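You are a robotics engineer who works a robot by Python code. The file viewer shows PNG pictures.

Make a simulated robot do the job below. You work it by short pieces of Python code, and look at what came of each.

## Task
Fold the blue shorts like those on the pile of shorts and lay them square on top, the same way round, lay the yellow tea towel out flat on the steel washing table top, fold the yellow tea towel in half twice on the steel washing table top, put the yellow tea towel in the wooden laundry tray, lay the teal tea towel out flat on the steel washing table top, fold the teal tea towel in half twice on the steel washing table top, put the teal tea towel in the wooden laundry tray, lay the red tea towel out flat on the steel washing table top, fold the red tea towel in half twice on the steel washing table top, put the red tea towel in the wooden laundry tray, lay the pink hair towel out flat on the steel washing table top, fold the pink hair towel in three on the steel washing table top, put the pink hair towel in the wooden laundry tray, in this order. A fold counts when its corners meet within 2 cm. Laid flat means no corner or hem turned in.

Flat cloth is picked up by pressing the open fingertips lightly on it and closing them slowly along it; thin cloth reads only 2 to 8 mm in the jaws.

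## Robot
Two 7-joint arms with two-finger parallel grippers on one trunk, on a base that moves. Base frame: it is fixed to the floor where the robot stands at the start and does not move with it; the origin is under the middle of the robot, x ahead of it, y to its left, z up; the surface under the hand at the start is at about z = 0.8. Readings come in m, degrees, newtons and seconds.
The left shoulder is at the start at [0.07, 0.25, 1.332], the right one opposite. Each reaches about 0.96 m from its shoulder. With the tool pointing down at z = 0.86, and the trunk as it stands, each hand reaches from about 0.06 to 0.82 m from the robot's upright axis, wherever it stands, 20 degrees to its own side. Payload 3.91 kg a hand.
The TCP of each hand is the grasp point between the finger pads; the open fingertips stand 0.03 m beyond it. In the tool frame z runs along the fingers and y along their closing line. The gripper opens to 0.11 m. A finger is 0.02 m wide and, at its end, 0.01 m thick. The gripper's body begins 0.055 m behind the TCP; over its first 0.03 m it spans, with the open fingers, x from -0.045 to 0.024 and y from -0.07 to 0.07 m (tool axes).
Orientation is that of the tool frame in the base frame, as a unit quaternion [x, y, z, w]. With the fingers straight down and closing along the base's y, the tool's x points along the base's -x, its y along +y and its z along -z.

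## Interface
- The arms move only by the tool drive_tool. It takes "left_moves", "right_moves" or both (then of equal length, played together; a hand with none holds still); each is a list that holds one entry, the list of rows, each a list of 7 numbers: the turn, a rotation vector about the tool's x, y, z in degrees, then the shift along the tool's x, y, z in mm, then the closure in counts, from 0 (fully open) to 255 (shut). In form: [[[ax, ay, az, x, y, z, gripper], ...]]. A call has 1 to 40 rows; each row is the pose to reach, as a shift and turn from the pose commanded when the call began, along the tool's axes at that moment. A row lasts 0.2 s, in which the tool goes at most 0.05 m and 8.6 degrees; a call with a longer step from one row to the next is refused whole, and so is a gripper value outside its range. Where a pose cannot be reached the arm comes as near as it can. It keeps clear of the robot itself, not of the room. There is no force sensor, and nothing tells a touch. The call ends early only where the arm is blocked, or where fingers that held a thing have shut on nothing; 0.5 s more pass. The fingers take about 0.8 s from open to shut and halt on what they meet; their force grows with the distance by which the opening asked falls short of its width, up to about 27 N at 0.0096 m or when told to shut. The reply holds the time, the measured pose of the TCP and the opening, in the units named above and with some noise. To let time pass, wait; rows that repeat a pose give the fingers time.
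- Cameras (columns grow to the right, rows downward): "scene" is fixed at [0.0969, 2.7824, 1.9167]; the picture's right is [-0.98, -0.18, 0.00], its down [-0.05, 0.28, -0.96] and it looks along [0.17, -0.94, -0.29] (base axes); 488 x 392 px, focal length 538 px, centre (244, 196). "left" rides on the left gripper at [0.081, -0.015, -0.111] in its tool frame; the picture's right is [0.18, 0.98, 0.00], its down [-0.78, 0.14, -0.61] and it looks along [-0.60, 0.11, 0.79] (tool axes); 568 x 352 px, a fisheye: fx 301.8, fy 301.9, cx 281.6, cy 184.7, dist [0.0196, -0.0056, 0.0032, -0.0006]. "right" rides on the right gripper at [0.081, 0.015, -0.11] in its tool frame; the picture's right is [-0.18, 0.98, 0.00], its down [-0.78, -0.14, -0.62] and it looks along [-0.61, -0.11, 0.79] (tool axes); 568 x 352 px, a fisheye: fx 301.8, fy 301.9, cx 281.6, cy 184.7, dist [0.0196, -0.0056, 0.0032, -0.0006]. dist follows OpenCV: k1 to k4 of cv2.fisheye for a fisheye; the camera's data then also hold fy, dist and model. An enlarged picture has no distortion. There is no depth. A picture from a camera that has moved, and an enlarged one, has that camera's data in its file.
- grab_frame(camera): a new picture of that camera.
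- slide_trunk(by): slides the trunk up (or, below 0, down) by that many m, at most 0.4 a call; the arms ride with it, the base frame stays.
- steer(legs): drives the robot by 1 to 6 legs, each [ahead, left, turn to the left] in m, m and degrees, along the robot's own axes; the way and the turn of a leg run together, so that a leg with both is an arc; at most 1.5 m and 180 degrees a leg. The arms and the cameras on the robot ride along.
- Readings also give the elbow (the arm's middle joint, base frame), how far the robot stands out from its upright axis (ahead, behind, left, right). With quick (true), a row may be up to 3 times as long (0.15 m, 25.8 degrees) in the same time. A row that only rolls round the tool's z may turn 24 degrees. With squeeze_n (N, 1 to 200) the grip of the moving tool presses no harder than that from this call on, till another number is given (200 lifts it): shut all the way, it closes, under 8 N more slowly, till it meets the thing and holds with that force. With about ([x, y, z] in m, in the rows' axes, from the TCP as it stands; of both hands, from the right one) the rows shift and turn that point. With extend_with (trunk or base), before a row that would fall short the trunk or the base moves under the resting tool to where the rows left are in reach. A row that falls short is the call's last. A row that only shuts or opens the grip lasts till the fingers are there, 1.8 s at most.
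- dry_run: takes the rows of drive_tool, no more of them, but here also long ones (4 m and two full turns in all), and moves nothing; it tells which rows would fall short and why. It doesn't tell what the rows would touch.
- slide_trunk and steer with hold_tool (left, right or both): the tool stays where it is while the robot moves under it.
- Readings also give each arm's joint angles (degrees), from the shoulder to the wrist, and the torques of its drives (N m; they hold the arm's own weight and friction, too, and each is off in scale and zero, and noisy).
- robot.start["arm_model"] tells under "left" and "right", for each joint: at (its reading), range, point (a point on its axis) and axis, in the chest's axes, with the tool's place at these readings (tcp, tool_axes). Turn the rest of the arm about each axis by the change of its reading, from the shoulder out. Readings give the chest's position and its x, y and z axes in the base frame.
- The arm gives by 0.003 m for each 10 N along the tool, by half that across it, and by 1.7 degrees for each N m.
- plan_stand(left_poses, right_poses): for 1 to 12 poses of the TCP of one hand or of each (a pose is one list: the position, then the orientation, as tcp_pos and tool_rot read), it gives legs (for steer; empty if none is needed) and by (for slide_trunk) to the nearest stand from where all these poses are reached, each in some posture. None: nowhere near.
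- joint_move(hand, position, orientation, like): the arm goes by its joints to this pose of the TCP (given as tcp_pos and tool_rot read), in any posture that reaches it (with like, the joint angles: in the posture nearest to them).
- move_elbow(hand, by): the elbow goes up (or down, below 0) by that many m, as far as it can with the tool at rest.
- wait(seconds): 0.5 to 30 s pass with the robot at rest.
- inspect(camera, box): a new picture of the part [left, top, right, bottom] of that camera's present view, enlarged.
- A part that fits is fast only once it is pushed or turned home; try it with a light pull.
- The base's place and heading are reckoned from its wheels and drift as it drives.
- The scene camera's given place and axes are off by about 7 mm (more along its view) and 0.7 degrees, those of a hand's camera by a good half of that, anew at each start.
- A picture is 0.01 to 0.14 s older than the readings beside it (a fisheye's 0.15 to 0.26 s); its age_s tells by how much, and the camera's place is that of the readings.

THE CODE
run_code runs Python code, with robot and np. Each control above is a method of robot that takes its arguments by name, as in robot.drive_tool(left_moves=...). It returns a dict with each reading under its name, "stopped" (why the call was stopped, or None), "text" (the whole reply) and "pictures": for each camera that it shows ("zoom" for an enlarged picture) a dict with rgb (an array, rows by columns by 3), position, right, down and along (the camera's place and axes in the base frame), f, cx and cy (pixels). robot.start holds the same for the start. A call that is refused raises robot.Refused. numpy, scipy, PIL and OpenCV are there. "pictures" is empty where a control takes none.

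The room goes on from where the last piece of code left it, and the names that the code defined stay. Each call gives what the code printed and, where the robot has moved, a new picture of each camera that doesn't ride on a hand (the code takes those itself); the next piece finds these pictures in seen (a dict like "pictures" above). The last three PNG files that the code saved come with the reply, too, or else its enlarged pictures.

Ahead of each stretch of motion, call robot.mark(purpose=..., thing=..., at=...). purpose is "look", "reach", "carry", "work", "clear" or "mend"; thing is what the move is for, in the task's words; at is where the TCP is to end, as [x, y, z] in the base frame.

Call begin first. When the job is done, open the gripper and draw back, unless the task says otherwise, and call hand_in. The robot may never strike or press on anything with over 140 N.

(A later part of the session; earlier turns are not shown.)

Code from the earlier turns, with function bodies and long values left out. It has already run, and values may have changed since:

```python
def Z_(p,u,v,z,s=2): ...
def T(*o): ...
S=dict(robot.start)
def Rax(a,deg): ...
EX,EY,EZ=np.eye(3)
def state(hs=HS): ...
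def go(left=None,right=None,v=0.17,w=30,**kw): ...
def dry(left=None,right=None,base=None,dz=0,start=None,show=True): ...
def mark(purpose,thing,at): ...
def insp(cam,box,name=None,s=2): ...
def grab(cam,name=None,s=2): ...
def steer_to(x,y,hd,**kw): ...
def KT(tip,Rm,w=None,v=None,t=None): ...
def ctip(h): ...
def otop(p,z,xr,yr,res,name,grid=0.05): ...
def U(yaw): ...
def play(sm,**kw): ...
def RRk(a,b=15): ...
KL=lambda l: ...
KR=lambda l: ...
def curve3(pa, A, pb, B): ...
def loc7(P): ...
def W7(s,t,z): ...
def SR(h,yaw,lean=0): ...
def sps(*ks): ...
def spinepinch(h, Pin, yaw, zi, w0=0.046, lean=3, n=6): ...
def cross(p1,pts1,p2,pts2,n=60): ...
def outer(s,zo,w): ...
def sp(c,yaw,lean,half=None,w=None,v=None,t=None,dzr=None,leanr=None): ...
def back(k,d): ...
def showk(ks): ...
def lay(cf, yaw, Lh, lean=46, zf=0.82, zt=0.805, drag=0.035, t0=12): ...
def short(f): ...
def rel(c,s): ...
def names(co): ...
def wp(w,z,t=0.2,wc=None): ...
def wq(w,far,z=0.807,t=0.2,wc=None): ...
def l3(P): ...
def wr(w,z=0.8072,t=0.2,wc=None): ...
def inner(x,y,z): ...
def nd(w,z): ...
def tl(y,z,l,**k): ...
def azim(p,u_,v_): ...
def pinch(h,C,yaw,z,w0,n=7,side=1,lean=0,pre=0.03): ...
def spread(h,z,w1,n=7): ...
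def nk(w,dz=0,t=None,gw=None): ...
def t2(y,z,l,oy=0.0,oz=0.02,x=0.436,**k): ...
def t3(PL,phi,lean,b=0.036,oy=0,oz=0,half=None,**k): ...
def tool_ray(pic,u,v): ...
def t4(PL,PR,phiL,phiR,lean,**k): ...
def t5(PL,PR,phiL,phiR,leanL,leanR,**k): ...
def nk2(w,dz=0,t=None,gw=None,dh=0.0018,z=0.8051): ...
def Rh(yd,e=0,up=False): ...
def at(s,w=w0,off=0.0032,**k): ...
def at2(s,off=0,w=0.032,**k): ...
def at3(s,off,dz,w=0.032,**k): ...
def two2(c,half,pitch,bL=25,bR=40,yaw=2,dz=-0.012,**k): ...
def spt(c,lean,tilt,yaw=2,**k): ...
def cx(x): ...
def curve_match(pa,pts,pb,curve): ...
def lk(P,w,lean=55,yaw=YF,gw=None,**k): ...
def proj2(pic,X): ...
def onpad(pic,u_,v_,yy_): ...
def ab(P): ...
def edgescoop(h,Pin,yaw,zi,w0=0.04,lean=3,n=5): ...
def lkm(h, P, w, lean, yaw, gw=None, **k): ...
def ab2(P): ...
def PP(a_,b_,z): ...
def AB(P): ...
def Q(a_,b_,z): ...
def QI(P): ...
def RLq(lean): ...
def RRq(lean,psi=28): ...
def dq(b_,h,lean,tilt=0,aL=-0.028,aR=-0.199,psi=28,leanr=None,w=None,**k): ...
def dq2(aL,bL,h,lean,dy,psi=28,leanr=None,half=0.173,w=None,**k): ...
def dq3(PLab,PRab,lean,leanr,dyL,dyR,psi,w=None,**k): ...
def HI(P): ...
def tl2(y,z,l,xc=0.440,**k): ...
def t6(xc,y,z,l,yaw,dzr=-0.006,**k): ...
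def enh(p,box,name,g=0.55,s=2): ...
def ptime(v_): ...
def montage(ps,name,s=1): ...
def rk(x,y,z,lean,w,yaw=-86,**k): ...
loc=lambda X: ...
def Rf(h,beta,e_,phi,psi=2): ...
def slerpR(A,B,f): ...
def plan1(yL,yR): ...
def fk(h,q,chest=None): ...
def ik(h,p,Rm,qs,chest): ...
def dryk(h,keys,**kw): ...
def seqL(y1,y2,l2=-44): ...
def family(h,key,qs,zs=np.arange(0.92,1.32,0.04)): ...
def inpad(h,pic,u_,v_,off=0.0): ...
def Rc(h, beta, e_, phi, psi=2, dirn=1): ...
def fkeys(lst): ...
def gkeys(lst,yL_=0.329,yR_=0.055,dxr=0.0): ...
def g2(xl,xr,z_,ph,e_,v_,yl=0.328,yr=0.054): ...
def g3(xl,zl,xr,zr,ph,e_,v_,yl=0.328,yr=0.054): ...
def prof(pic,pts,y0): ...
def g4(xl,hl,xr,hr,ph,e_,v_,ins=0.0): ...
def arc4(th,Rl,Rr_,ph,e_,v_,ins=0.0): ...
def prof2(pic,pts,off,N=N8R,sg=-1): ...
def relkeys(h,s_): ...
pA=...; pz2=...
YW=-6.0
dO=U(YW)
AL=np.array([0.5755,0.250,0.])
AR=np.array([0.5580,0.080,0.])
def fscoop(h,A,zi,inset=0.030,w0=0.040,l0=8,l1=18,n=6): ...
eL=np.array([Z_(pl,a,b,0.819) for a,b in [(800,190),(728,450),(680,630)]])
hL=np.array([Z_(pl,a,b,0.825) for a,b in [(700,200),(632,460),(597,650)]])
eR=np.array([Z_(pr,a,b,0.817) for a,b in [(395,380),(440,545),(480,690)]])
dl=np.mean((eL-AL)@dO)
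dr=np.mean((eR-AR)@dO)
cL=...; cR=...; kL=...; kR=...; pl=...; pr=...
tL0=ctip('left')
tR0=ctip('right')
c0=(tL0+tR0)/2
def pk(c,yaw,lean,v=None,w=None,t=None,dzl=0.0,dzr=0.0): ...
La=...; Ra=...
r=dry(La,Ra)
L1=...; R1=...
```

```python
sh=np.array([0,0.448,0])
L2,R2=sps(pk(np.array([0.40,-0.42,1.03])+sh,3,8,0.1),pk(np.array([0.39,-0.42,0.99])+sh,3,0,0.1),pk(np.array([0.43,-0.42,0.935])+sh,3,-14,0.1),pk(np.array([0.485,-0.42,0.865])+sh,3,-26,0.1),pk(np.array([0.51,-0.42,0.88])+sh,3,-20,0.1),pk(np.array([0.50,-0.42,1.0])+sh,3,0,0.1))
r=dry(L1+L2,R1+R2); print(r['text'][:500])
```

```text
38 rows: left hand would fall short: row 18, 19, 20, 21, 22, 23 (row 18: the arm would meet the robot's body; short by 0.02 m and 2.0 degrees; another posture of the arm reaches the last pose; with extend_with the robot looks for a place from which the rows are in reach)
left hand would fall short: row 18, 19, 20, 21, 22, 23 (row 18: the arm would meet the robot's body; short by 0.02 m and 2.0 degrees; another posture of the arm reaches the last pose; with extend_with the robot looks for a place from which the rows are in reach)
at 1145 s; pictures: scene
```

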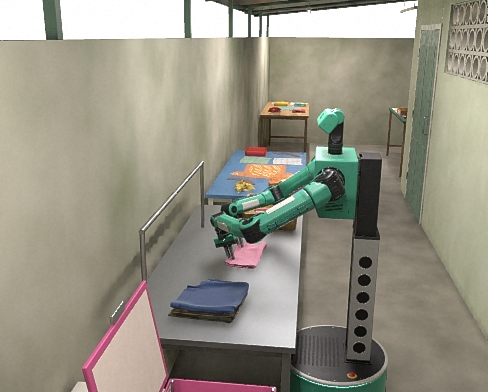

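```python
def pkb(b,c,yaw,lean,v=None,**k):
    b0=S['robot x, y, heading']; Rz=Rax(EZ,b0[2]-b[2])
    c2=Rz@(np.array(c,float)-[b[0],b[1],0])+[b0[0],b0[1],0]
    return pk(c2,yaw+b0[2]-b[2],lean,v,**k)
tray_path=[([0.40,-0.42,1.03],3,8),([0.39,-0.42,0.99],3,0),([0.43,-0.42,0.935],3,-14),([0.485,-0.42,0.865],3,-26),([0.51,-0.42,0.88],3,-20),([0.50,-0.42,1.0],3,0)]
lift=[pk(c0+[-0.002,0,0.02],-6,-26,0.06),pk(c0+[-0.022,0.002,0.065],-6,-28,0.1),pk(c0+[-0.06,0.005,0.115],-5,-16,0.12),pk(c0+[-0.09,0.004,0.165],-3,-2,0.12)]
for b in [(-0.06,-0.30,0.7),(-0.04,-0.30,-10),(-0.07,-0.30,-10)]:
    top=pkb(b,[0.42,-0.42,1.085],3,14,0.14)
    La,Ra=sps(*(lift+[top]+[pkb(b,c,y_,l_,0.1) for c,y_,l_ in tray_path]))
    r=dry(La,Ra,show=False); print(b,r['text'][:260])
```

```text
(-0.06, -0.3, 0.7) every row is in reach
(-0.04, -0.3, -10) left hand would fall short: row 16, 17, 18 (row 16: joint 3, 7 at its end (1 is at the shoulder); short by 0.013 m and 1.0 degrees; another posture of the arm reaches the last pose; with extend_with the robot looks for a place from which the rows are in reach)
(-0.07, -0.3, -10) left hand would fall short: row 17, 18 (row 17: joint 3, 7 at its end (1 is at the shoulder); short by 0.027 m and 2.0 degrees; another posture of the arm reaches the last pose; with extend_with the robot looks for a place from which the rows are in reach)
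at 1145 s; pictures: scene
```

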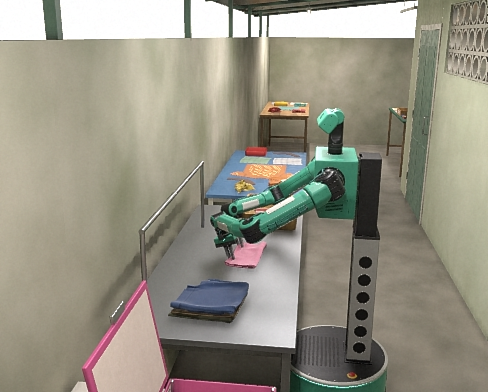

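```python
BT=(-0.06,-0.30,0.7)
La,Ra=sps(*(lift+[pk([0.462,0.13,1.04],0,8,0.14),pkb(BT,[0.42,-0.42,1.09],3,14,0.14)]))
r=dry(La,Ra); 
if 'every row' in r['text']:
    mark('carry','pink hair towel',[0.49,-0.42,0.89])
    go(La,Ra); state()
    pl=grab('left','pl.png'); pr=grab('right','pr.png'); pS=insp('scene',[215,180,295,260],'pS.png')
```

```text
17 rows: every row is in reach
left p [0.4761 0.1209 1.1215] dev mm [ 0.5 -2.5 -0.5] rot 0.3 w 0.0078 q [ 145.  -10. -137.  112.  -49.   35.  173.] elb [0.31 0.33 1.58]
right p [ 0.4853 -0.0506  1.1145] dev mm [ 1.2 -1.9 -1.7] rot 0.3 w 0.0066 q [ 77.  54. -70. 130.  77. -98. -20.] elb [ 0.33 -0.4   1.22]
t 1150.0 chest [0.0165, 0.1566, 1.2706] base [0.0071, 0.1577, 0.7]
at 1151 s; pictures: scene, pl.png, pr.png, pS.png
```

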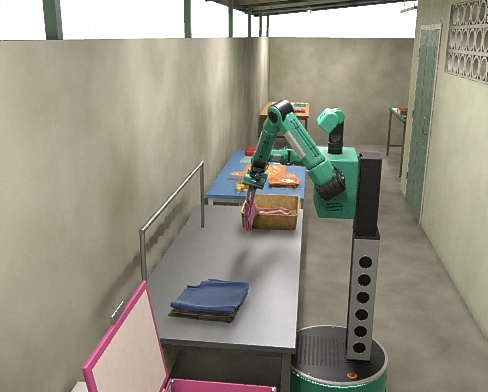

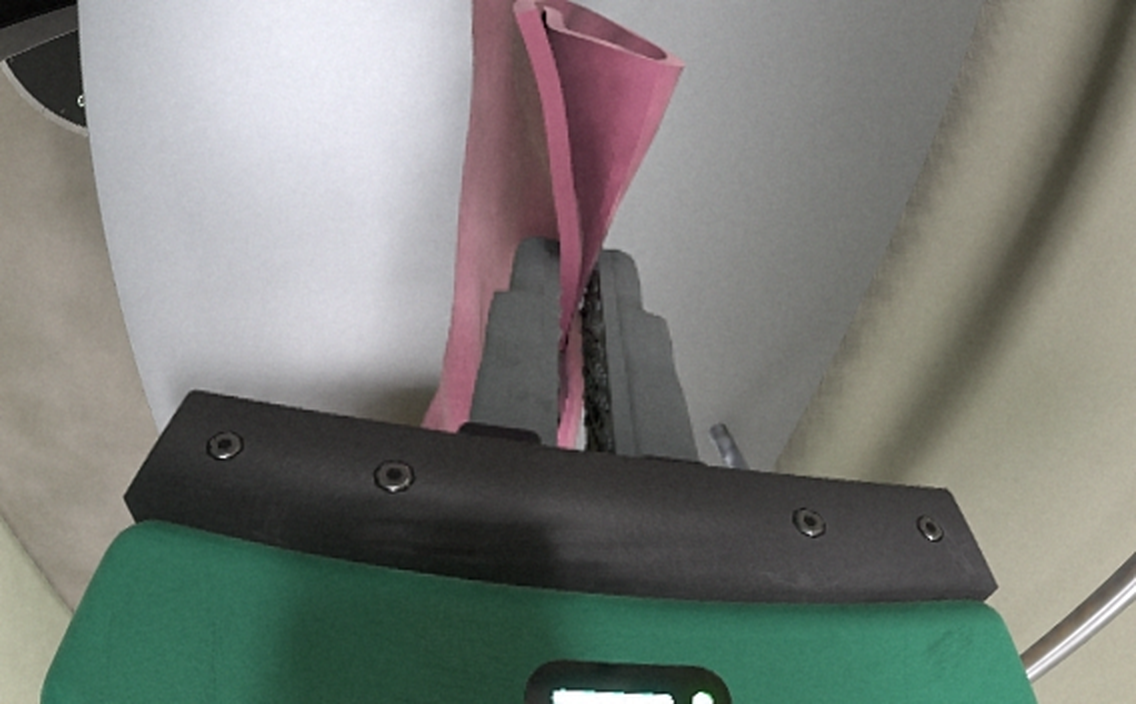

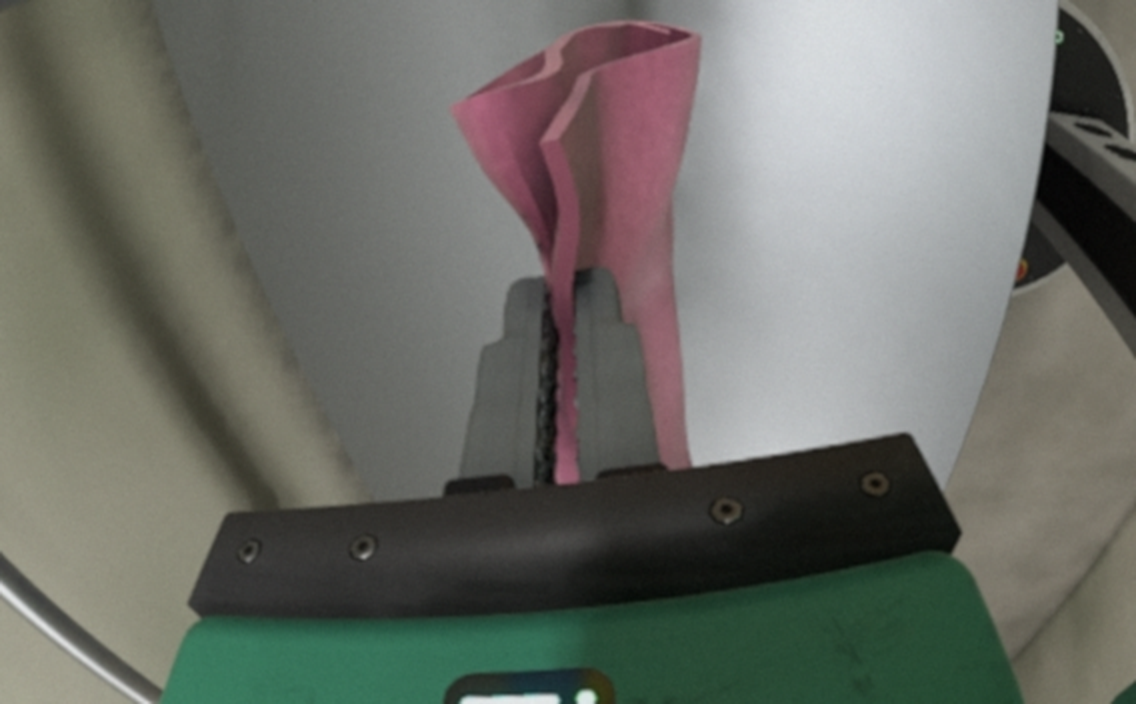

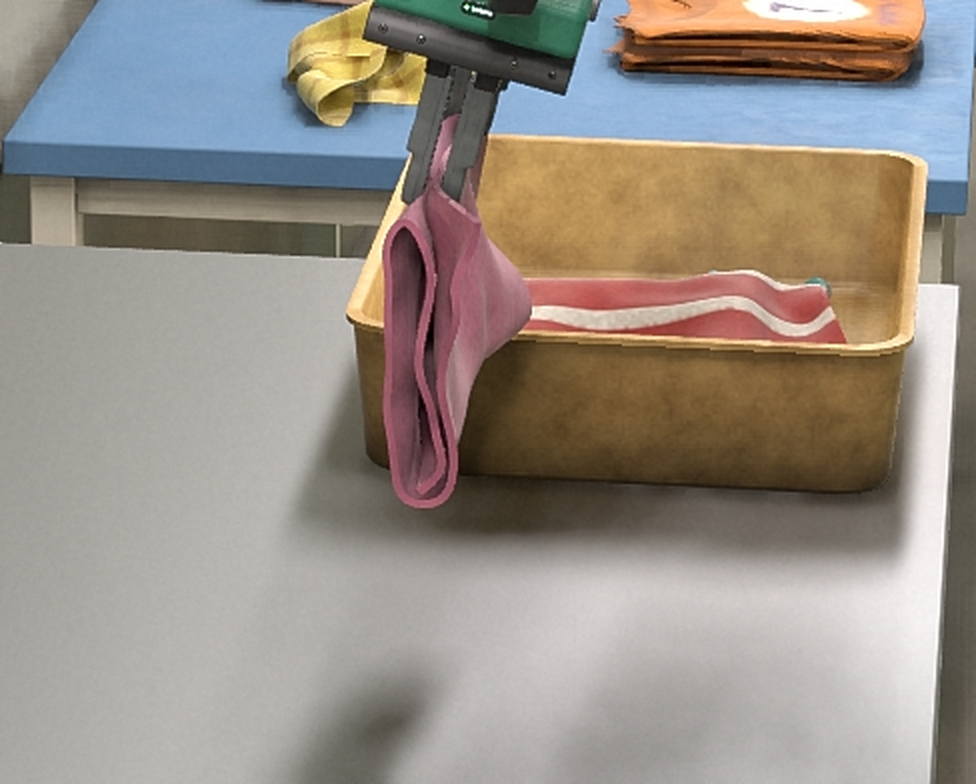

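```python
steer_to(*BT); state()
pl=grab('left','pl.png'); pr=grab('right','pr.png'); pS=insp('scene',[232,165,312,240],'pS.png')
```

```text
left p [ 0.4276 -0.3457  1.1218] dev mm [0. 0. 0.] rot 0.0 w 0.0078 q [ 145.  -10. -137.  112.  -50.   35.  173.] elb [ 0.26 -0.14  1.59]
right p [ 0.436  -0.5174  1.1152] dev mm [0. 0. 0.] rot 0.0 w 0.0066 q [ 77.  54. -70. 130.  77. -98. -20.] elb [ 0.28 -0.87  1.22]
t 1154.3 chest [-0.0358, -0.3088, 1.2705] base [-0.0371, -0.3105, 0.6]
at 1155 s; pictures: scene, pl.png, pr.png, pS.png
```

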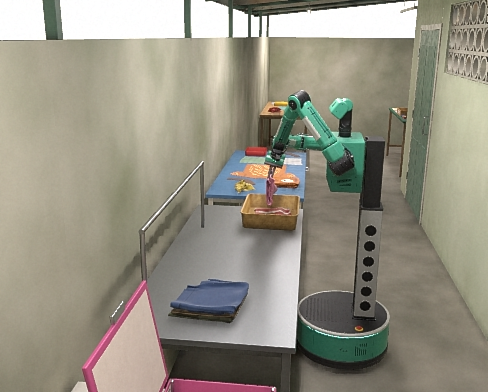

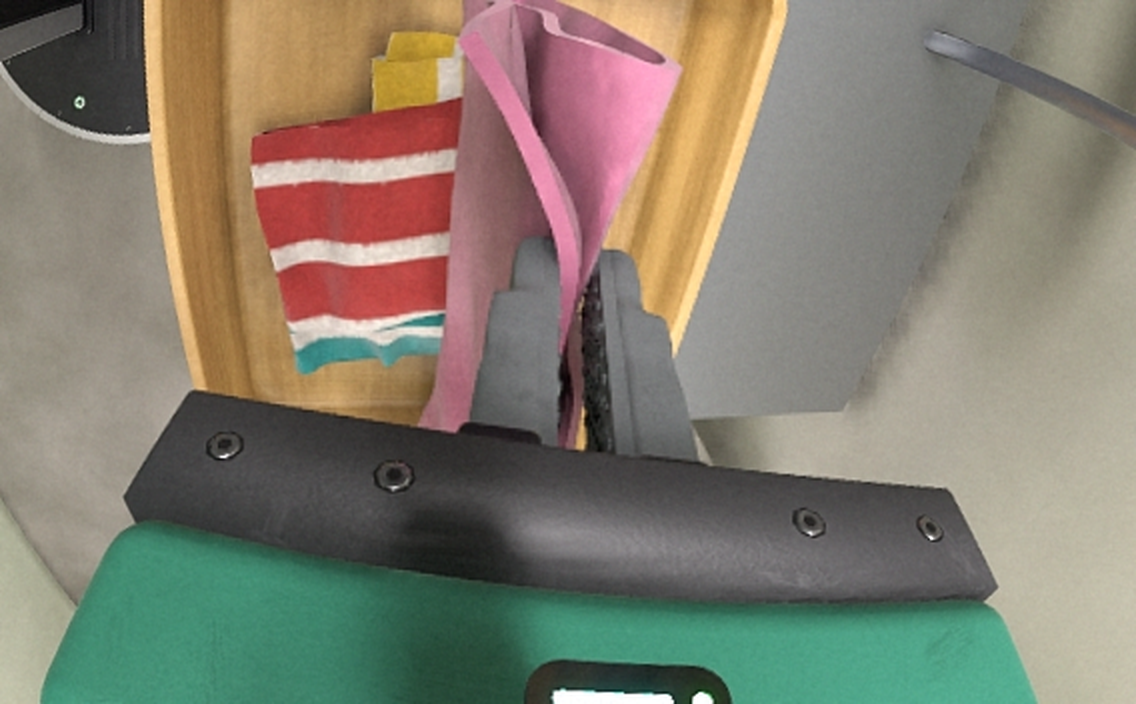

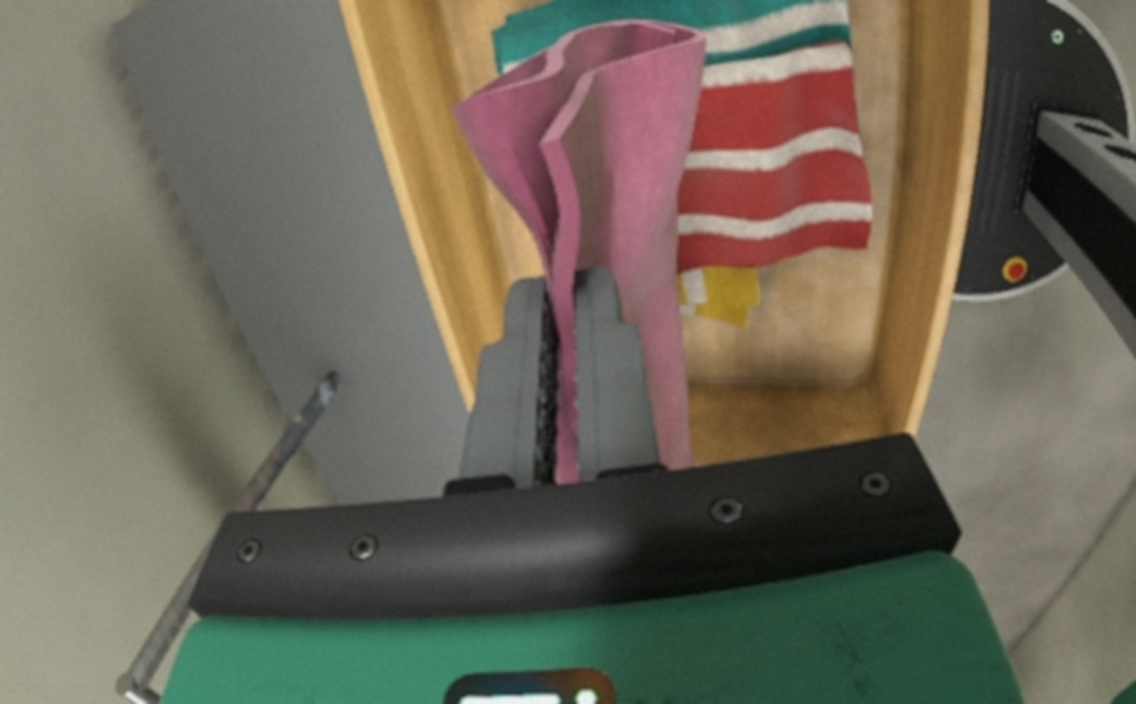

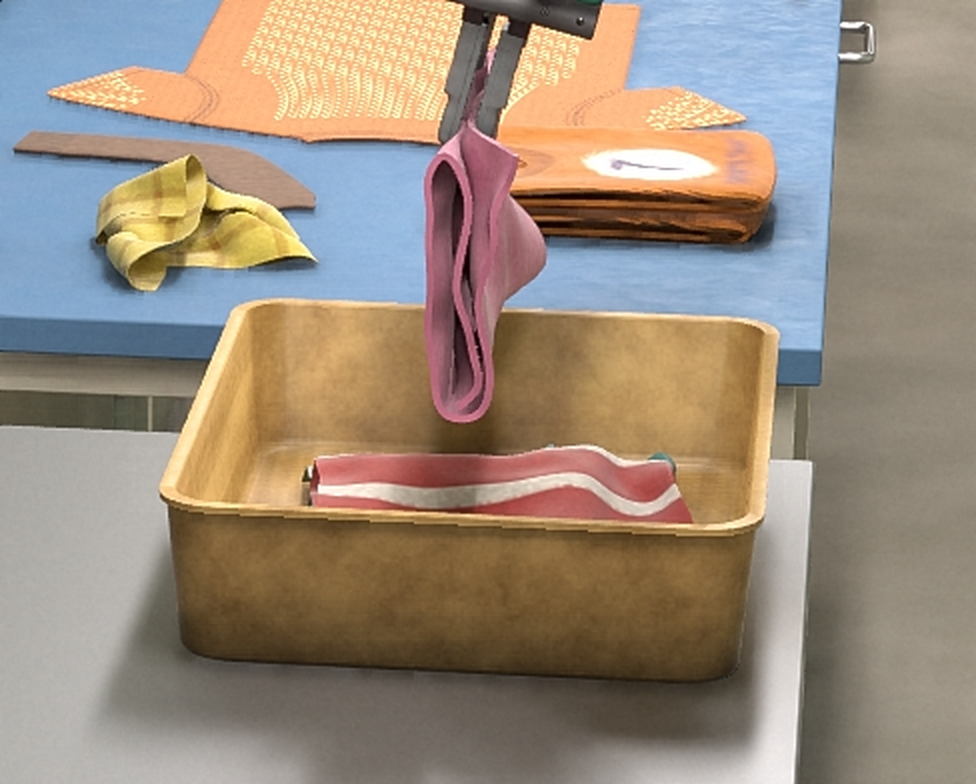

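```python
print('rim L near',[Z_(pl,a,b,0.905).round(3) for a,b in [(148,100),(165,260),(192,385)]],'far',[Z_(pl,a,b,0.905).round(3) for a,b in [(787,20),(737,195),(680,350)]])
print('rim R near',[Z_(pr,a,b,0.90).round(3) for a,b in [(988,20),(975,190),(918,425)]],'far',[Z_(pr,a,b,0.90).round(3) for a,b in [(345,10),(400,210),(468,400)]])
for n_,a,b in [('red near +y',(252,137),(866,247)),('red near -y',(287,320),(850,42)),('yellow',(389,32),(745,325)),('stripe1',(253,166),(871,220)),('stripe2',(270,250),(862,155))]:
    print(n_,T((pl,)+a,(pr,)+b))
print('floor wall +y',[Z_(pr,a,b,0.81).round(3) for a,b in [(700,385),(860,385)]],'floor wall -y',[Z_(pl,a,b,0.815).round(3) for a,b in [(270,395),(420,405)]])
from PIL import Image
otop(pl,0.835,(0.24,0.64),(-0.70,-0.20),0.0007,'o1.png',0.04); otop(pr,0.829,(0.24,0.64),(-0.70,-0.20),0.0007,'o2.png',0.04)
import pickle
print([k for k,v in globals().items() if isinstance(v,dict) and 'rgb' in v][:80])
```

```text
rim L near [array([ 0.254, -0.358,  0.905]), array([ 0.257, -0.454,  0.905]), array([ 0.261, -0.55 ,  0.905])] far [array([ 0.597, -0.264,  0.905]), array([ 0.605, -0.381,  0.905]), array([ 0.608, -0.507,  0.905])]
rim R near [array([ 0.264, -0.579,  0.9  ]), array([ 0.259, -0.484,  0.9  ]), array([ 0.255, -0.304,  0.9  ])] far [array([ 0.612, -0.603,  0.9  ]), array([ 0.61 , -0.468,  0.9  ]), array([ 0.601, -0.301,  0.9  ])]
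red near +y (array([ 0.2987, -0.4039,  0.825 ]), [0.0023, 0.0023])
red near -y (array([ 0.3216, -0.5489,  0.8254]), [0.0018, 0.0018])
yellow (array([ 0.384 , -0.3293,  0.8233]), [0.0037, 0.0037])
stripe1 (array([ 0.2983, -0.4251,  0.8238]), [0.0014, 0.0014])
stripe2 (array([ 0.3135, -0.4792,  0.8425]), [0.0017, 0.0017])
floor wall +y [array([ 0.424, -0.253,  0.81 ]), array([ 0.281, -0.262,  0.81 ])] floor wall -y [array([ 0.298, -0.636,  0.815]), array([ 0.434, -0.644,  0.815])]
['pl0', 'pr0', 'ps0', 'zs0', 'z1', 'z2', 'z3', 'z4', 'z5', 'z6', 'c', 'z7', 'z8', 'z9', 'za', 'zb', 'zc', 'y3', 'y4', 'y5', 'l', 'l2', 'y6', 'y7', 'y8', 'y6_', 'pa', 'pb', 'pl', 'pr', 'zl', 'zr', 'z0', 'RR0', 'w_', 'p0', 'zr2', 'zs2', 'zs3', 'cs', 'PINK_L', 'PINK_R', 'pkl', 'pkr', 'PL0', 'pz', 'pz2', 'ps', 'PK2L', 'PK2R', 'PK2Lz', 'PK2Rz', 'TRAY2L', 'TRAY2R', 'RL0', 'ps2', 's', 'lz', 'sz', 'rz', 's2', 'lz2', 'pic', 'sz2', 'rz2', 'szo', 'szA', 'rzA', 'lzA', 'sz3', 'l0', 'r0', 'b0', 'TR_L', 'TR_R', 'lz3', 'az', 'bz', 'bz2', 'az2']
at 1155 s; pictures: o1.png, o2.png
```

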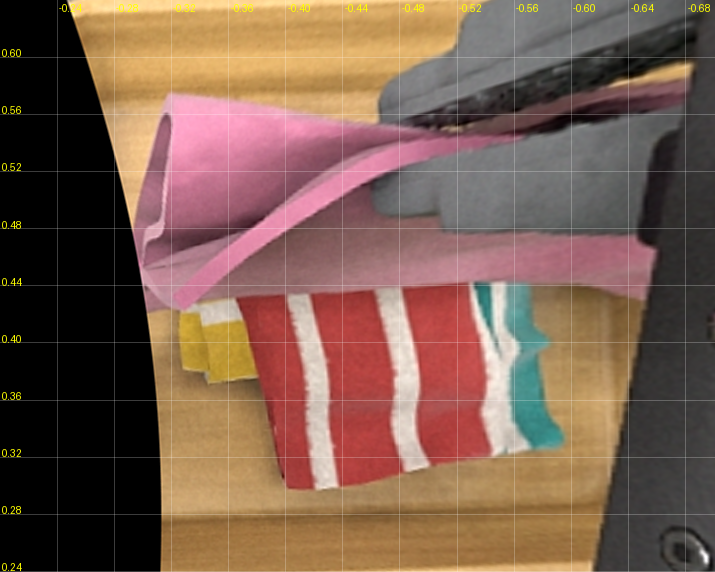

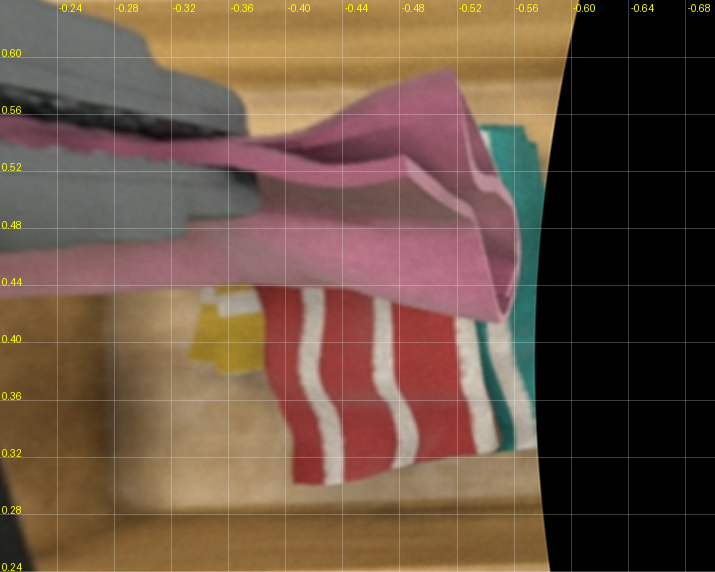

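```python
YC=-0.448
path=[([0.405,-0.44,1.045],3,4,0.1),([0.395,YC,1.005],3,-7,0.07),([0.425,YC,0.975],3,-17,0.07),([0.462,YC,0.940],3,-25,0.07),([0.493,YC,0.903],3,-28,0.06)]
fin=[([0.512,YC,0.868],3,-24,0.05),([0.515,YC,0.855],3,-18,0.04),([0.525,YC,0.90],3,-15,0.06),([0.50,YC,1.0],3,0,0.1)]
La,Ra=sps(*[pk(c,y_,l_,v_) for c,y_,l_,v_ in path+fin])
r=dry(La,Ra)
```

```text
32 rows: every row is in reach
at 1155 s; pictures: scene
```

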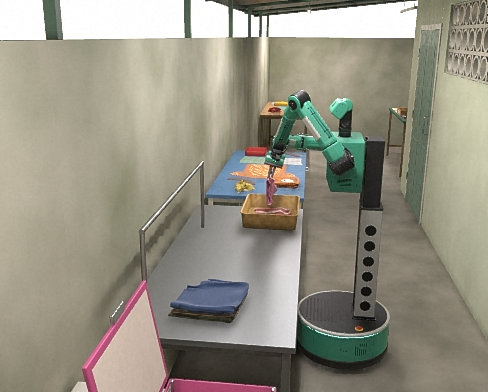

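```python
La,Ra=sps(*[pk(c,y_,l_,v_) for c,y_,l_,v_ in path[:4]])
mark('carry','pink hair towel',[0.52,-0.448,0.885])
go(La,Ra); state()
pl=grab('left','pl.png'); pr=grab('right','pr.png'); pS=insp('scene',[238,178,302,234],'pS.png')
```

```text
left p [ 0.4699 -0.3622  0.9697] dev mm [-0.6 -0.9 -0.4] rot 0.3 w 0.0074 q [ 106.   -5. -134.   79.  -34.   64.  144.] elb [ 0.41 -0.1   1.36]
right p [ 0.4782 -0.5338  0.9648] dev mm [-0.7 -0.4  0.5] rot 0.2 w 0.0062 q [  68.   44.  -78.   96.   93. -104.  -38.] elb [ 0.32 -0.82  1.16]
t 1158.9 chest [-0.0347, -0.3096, 1.2702] base [-0.0371, -0.3103, 0.6]
at 1159 s; pictures: scene, pl.png, pr.png, pS.png
```

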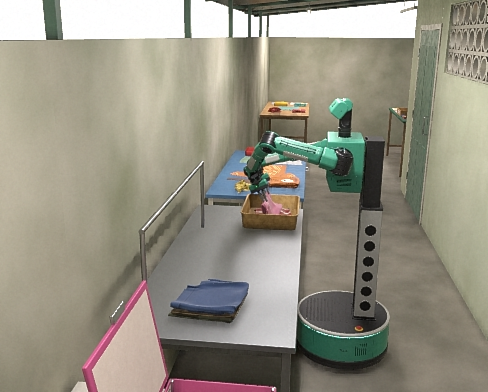

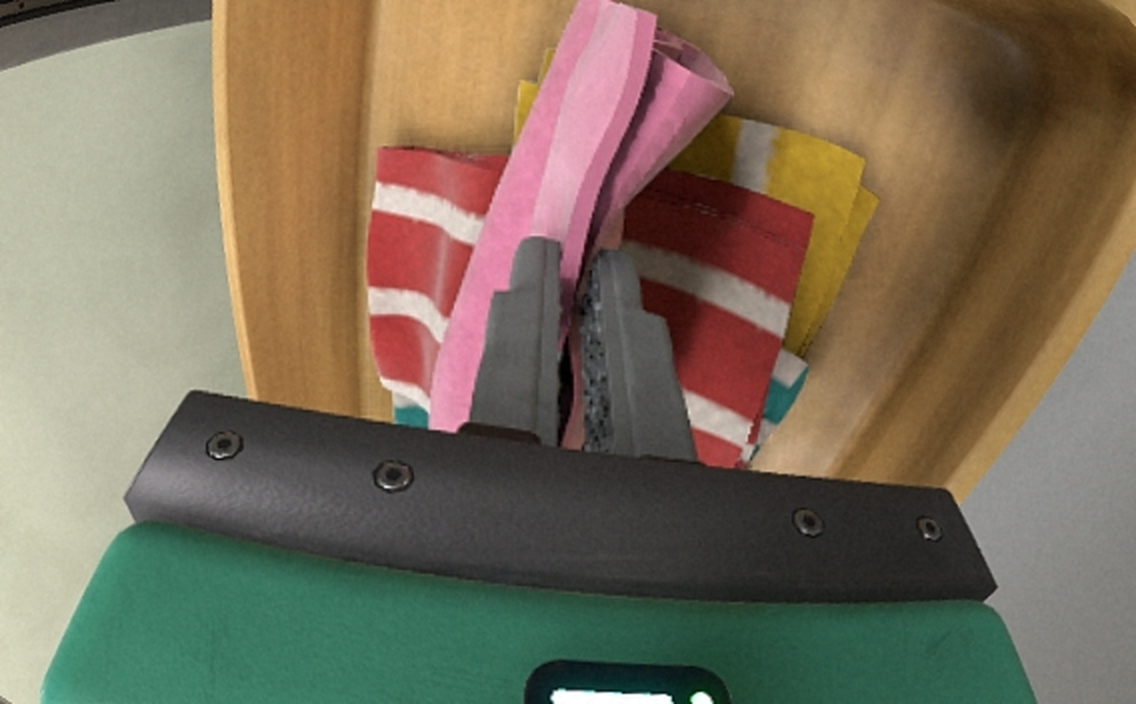

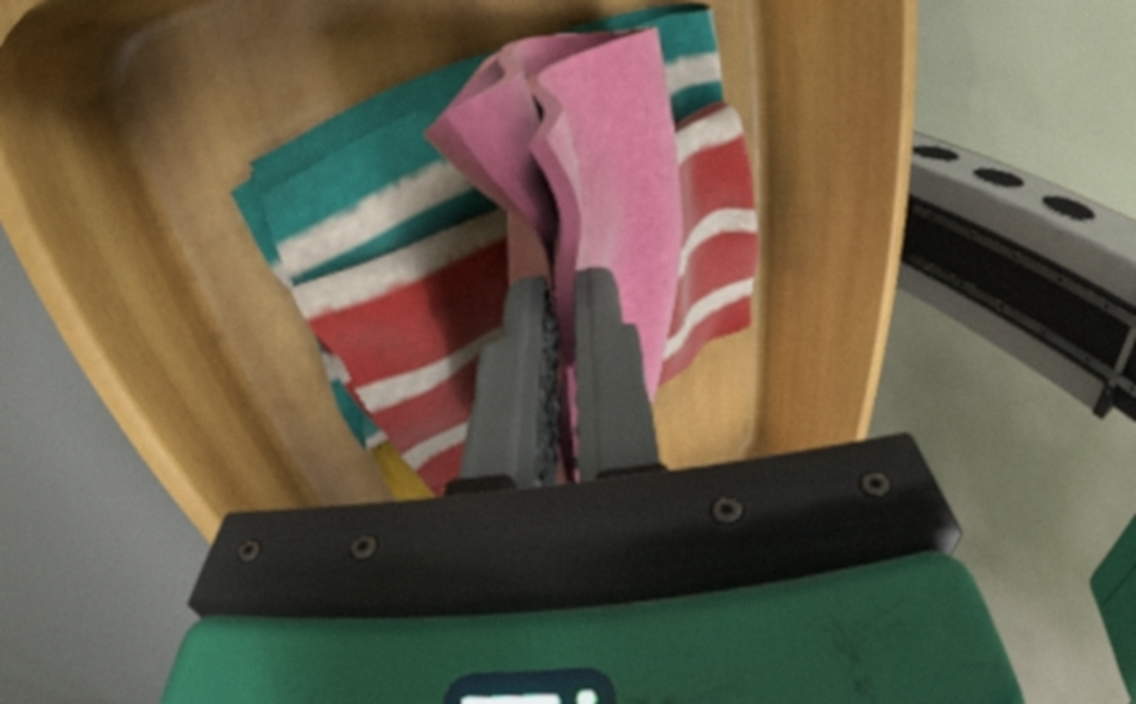

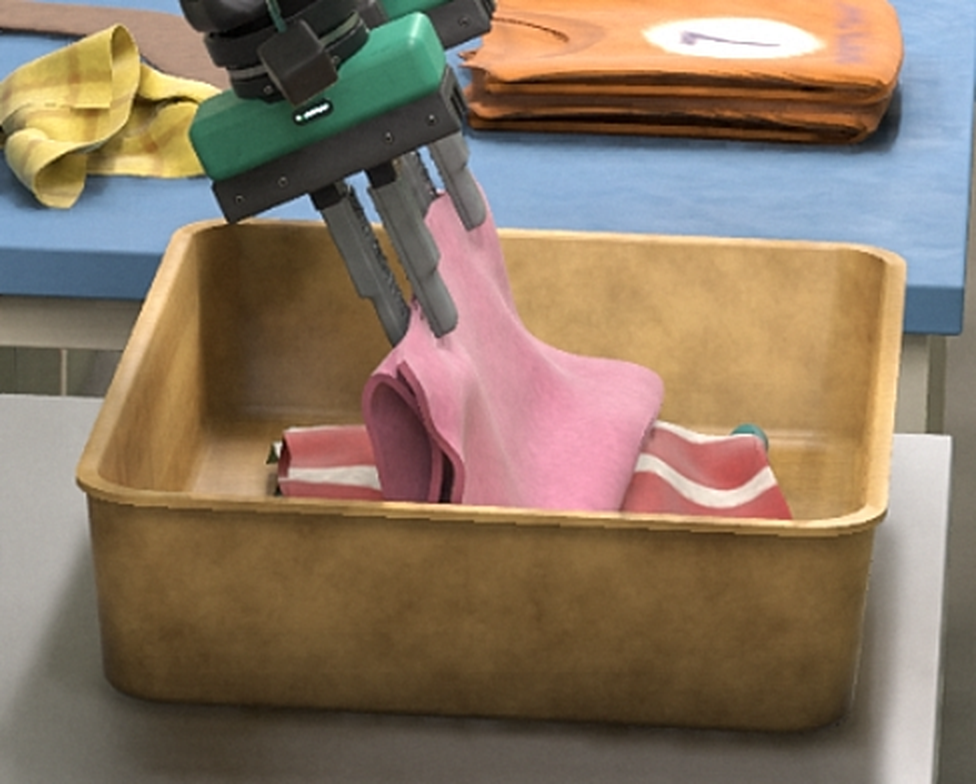

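```python
La,Ra=sps(*[pk(c,y_,l_,v_) for c,y_,l_,v_ in path[4:]+fin[:1]])
go(La,Ra); state()
pl=grab('left','pl.png'); pr=grab('right','pr.png'); pS=insp('scene',[238,178,302,234],'pS.png')
```

```text
left p [ 0.52  -0.363  0.898] dev mm [ 0.  -1.7 -0.3] rot 0.0 w 0.0074 q [  92.   -5. -129.   62.  -46.   70.  142.] elb [ 0.42 -0.1   1.27]
right p [ 0.5275 -0.5334  0.893 ] dev mm [-0.9  0.   0.5] rot 0.1 w 0.0062 q [ 65.  37. -81.  82.  87. -99. -47.] elb [ 0.34 -0.78  1.13]
t 1161.7 chest [-0.0344, -0.3094, 1.27] base [-0.0371, -0.3104, 0.6]
at 1162 s; pictures: scene, pl.png, pr.png, pS.png
```

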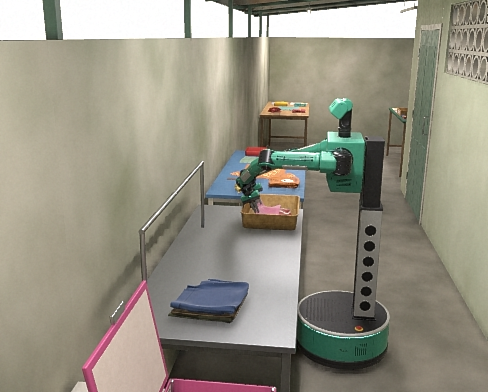

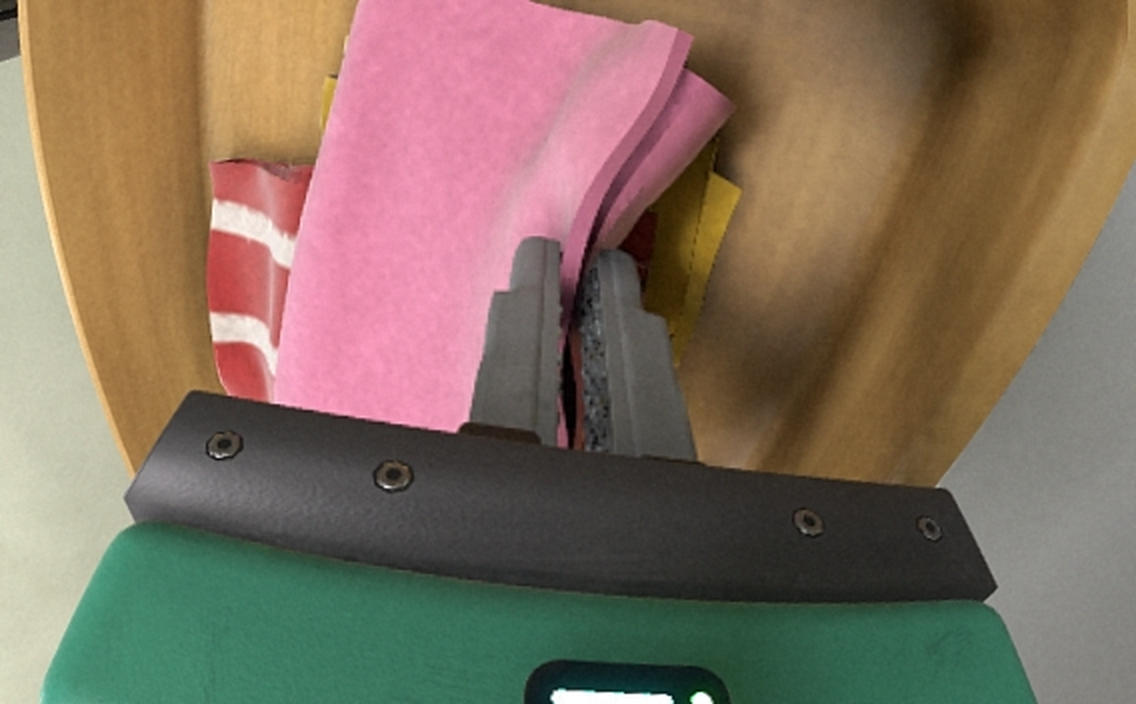

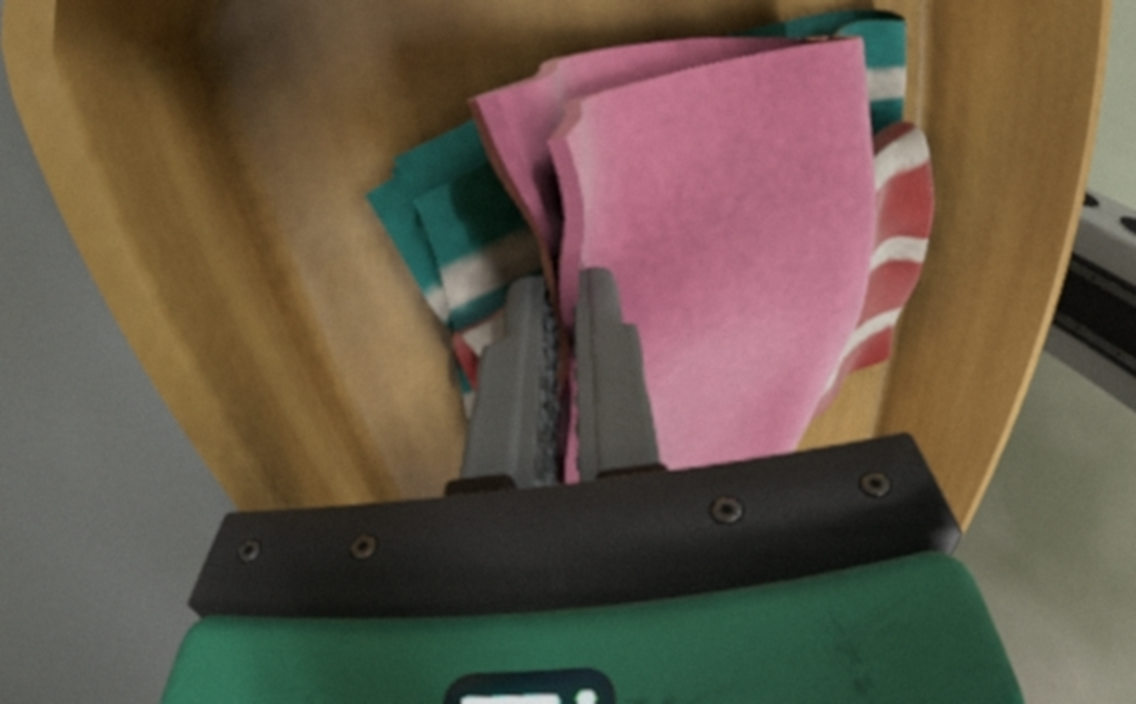

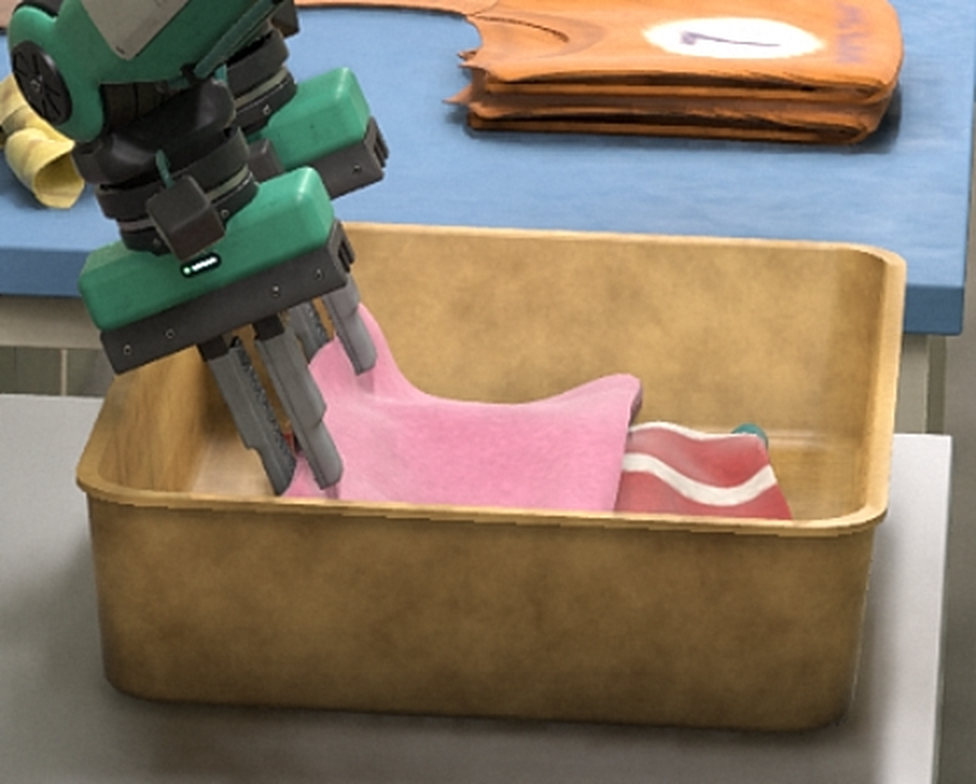

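```python
print('near fold L',[Z_(pl,a,b,z_).round(3) for a,b,z_ in [(355,10,0.835),(320,150,0.845),(280,380,0.855)]])
print('near fold R',[Z_(pr,a,b,z_).round(3) for a,b,z_ in [(863,45,0.86),(872,250,0.865),(800,440,0.84)]])
print('rim far L',[Z_(pl,a,b,0.905).round(3) for a,b in [(1130,200),(945,480)]],'R',[Z_(pr,a,b,0.90).round(3) for a,b in [(20,120),(230,500)]])
print(ctip('left'),ctip('right'))
pA=insp('left',[250,0,390,110],'pA.png'); pB=insp('right',[190,10,330,140],'pB.png')
```

```text
near fold L [array([ 0.396, -0.318,  0.835]), array([ 0.394, -0.369,  0.845]), array([ 0.376, -0.486,  0.855])]
near fold R [array([ 0.397, -0.592,  0.86 ]), array([ 0.39 , -0.514,  0.865]), array([ 0.39 , -0.395,  0.84 ])]
rim far L [array([ 0.601, -0.287,  0.905]), array([ 0.602, -0.35 ,  0.905])] R [array([ 0.613, -0.622,  0.9  ]), array([ 0.611, -0.537,  0.9  ])]
[ 0.5078 -0.3619  0.8709] [ 0.5162 -0.5341  0.8651]
at 1162 s; pictures: pA.png, pB.png
```

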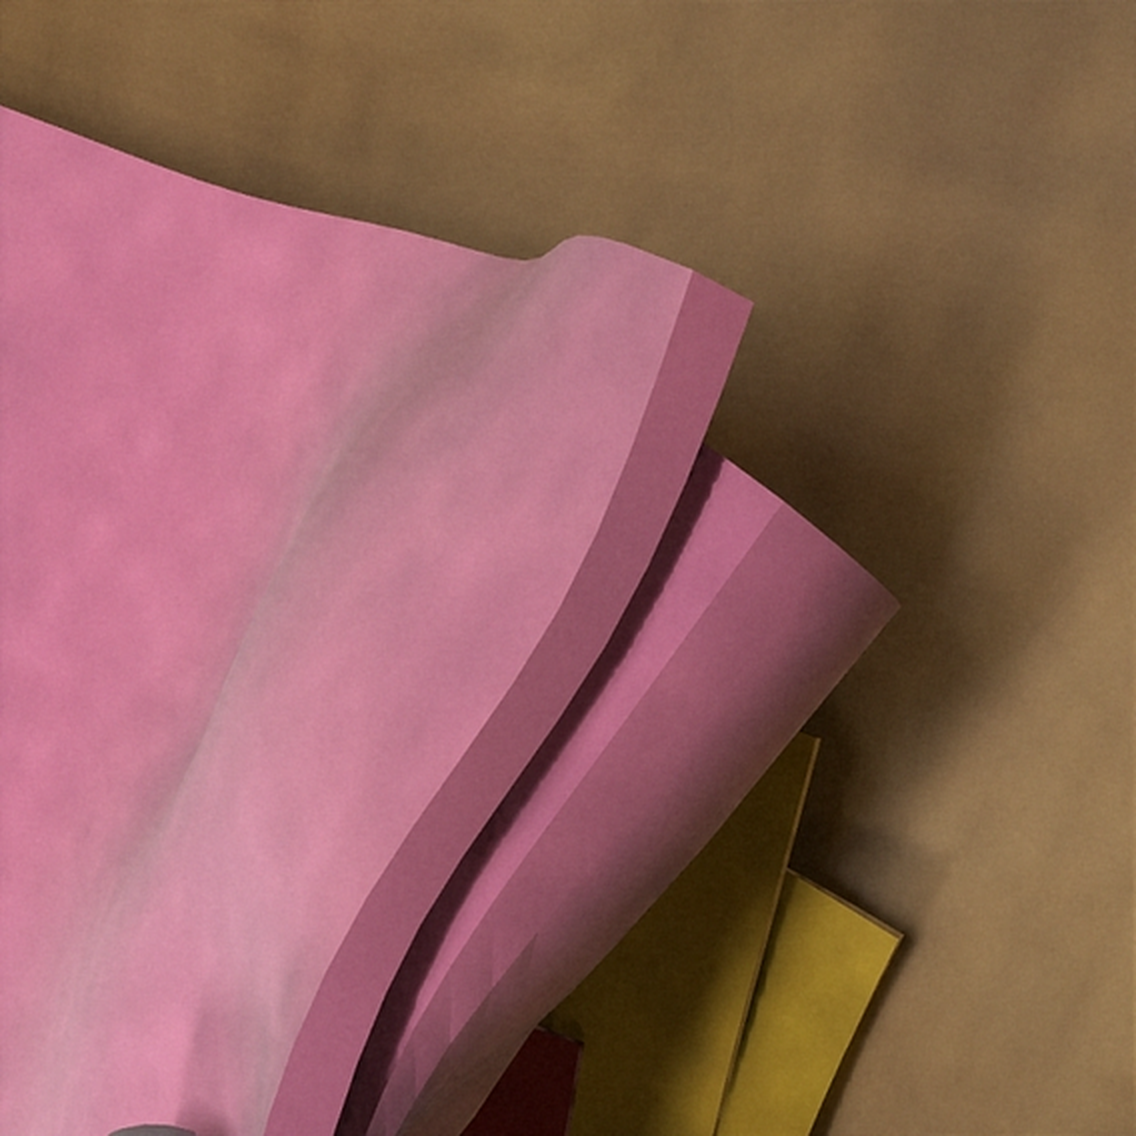

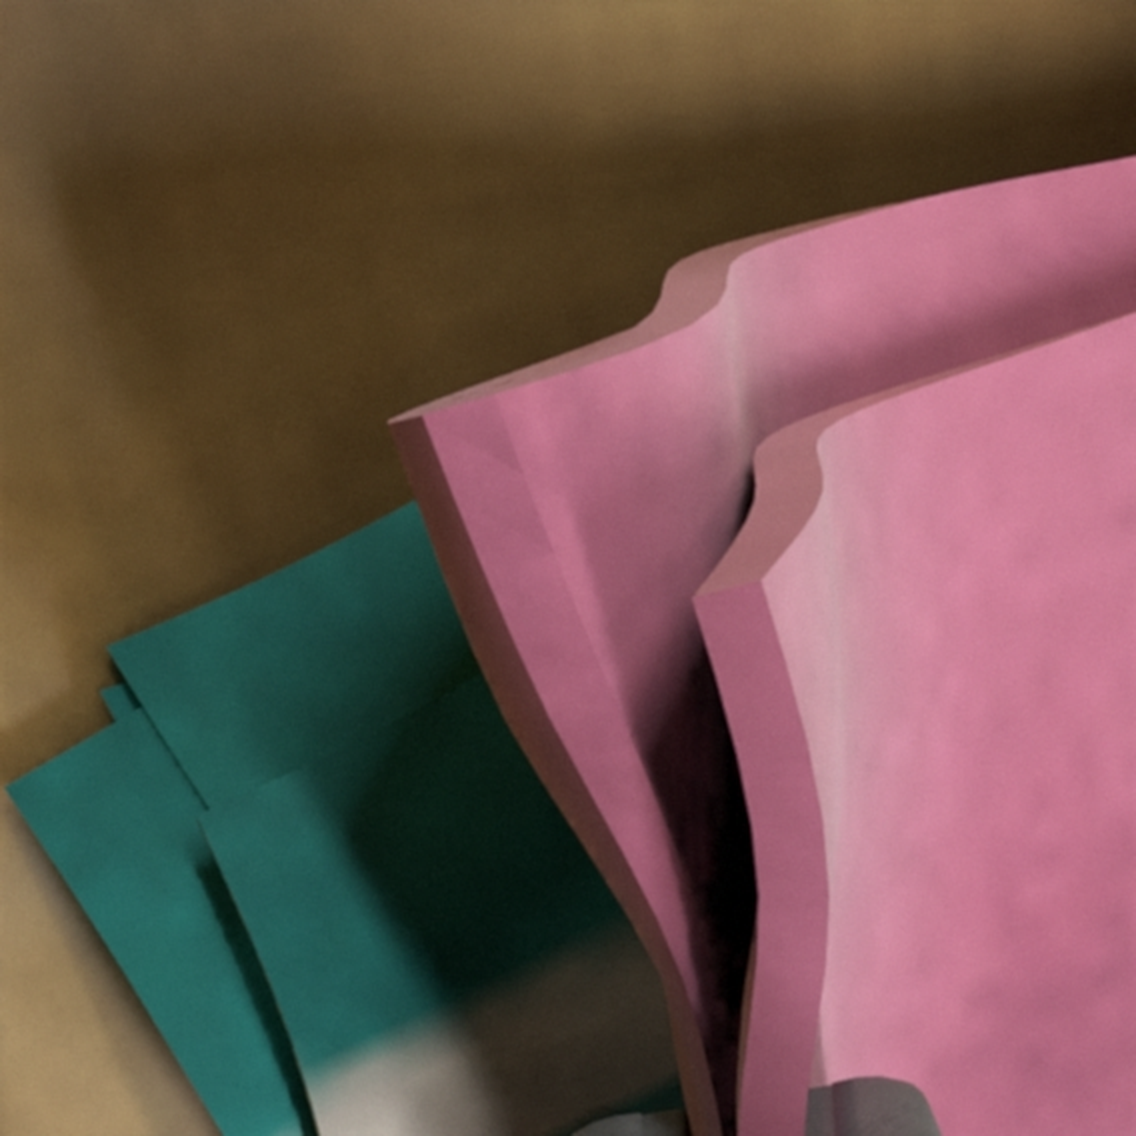

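```python
def relk(h,P):
    P=np.array(P); Rm=SR(h,3,-20); c=U(3)*np.cos(np.radians(20))-EZ*np.sin(np.radians(20)); up=-Rm[:,2]
    return [KT(P,Rm,v=0.04),KT(P,Rm,w=0.018,t=0.4),KT(P+c*0.002+EZ*0.002,Rm,w=0.028,t=0.4),KT(P+c*0.008+up*0.014,Rm,w=0.030,t=0.6),KT(P+c*0.012+up*0.04,Rm,w=0.030,t=0.6),KT(P+c*0.012+up*0.055+EZ*0.03,SR(h,3,-14),w=0.032,t=0.6)]
La=relk('left',[0.520,-0.3615,0.854]); Ra=relk('right',[0.524,-0.534,0.855])
r=dry(La,Ra)
if 'every row' in r['text']:
    go(La[:1],Ra[:1])
    mark('clear','pink hair towel',[0.55,-0.448,0.96])
    go(La[1:],Ra[1:]); state()
    pl=grab('left','pl.png'); pr=grab('right','pr.png'); pS=insp('scene',[238,178,302,234],'pS.png')
```

```text
16 rows: every row is in reach
left p [ 0.5569 -0.3609  0.9611] dev mm [-0.4 -1.3  0.4] rot 0.3 w 0.0308 q [  99.   -4. -127.   66.  -50.   68.  146.] elb [ 0.42 -0.09  1.32]
right p [ 0.5598 -0.5325  0.9618] dev mm [-1.5 -0.4  0.1] rot 0.2 w 0.0316 q [ 70.  39. -77.  87.  84. -98. -45.] elb [ 0.34 -0.79  1.16]
t 1166.2 chest [-0.0344, -0.3096, 1.2706] base [-0.0371, -0.3103, 0.6]
at 1166 s; pictures: scene, pl.png, pr.png, pS.png
```

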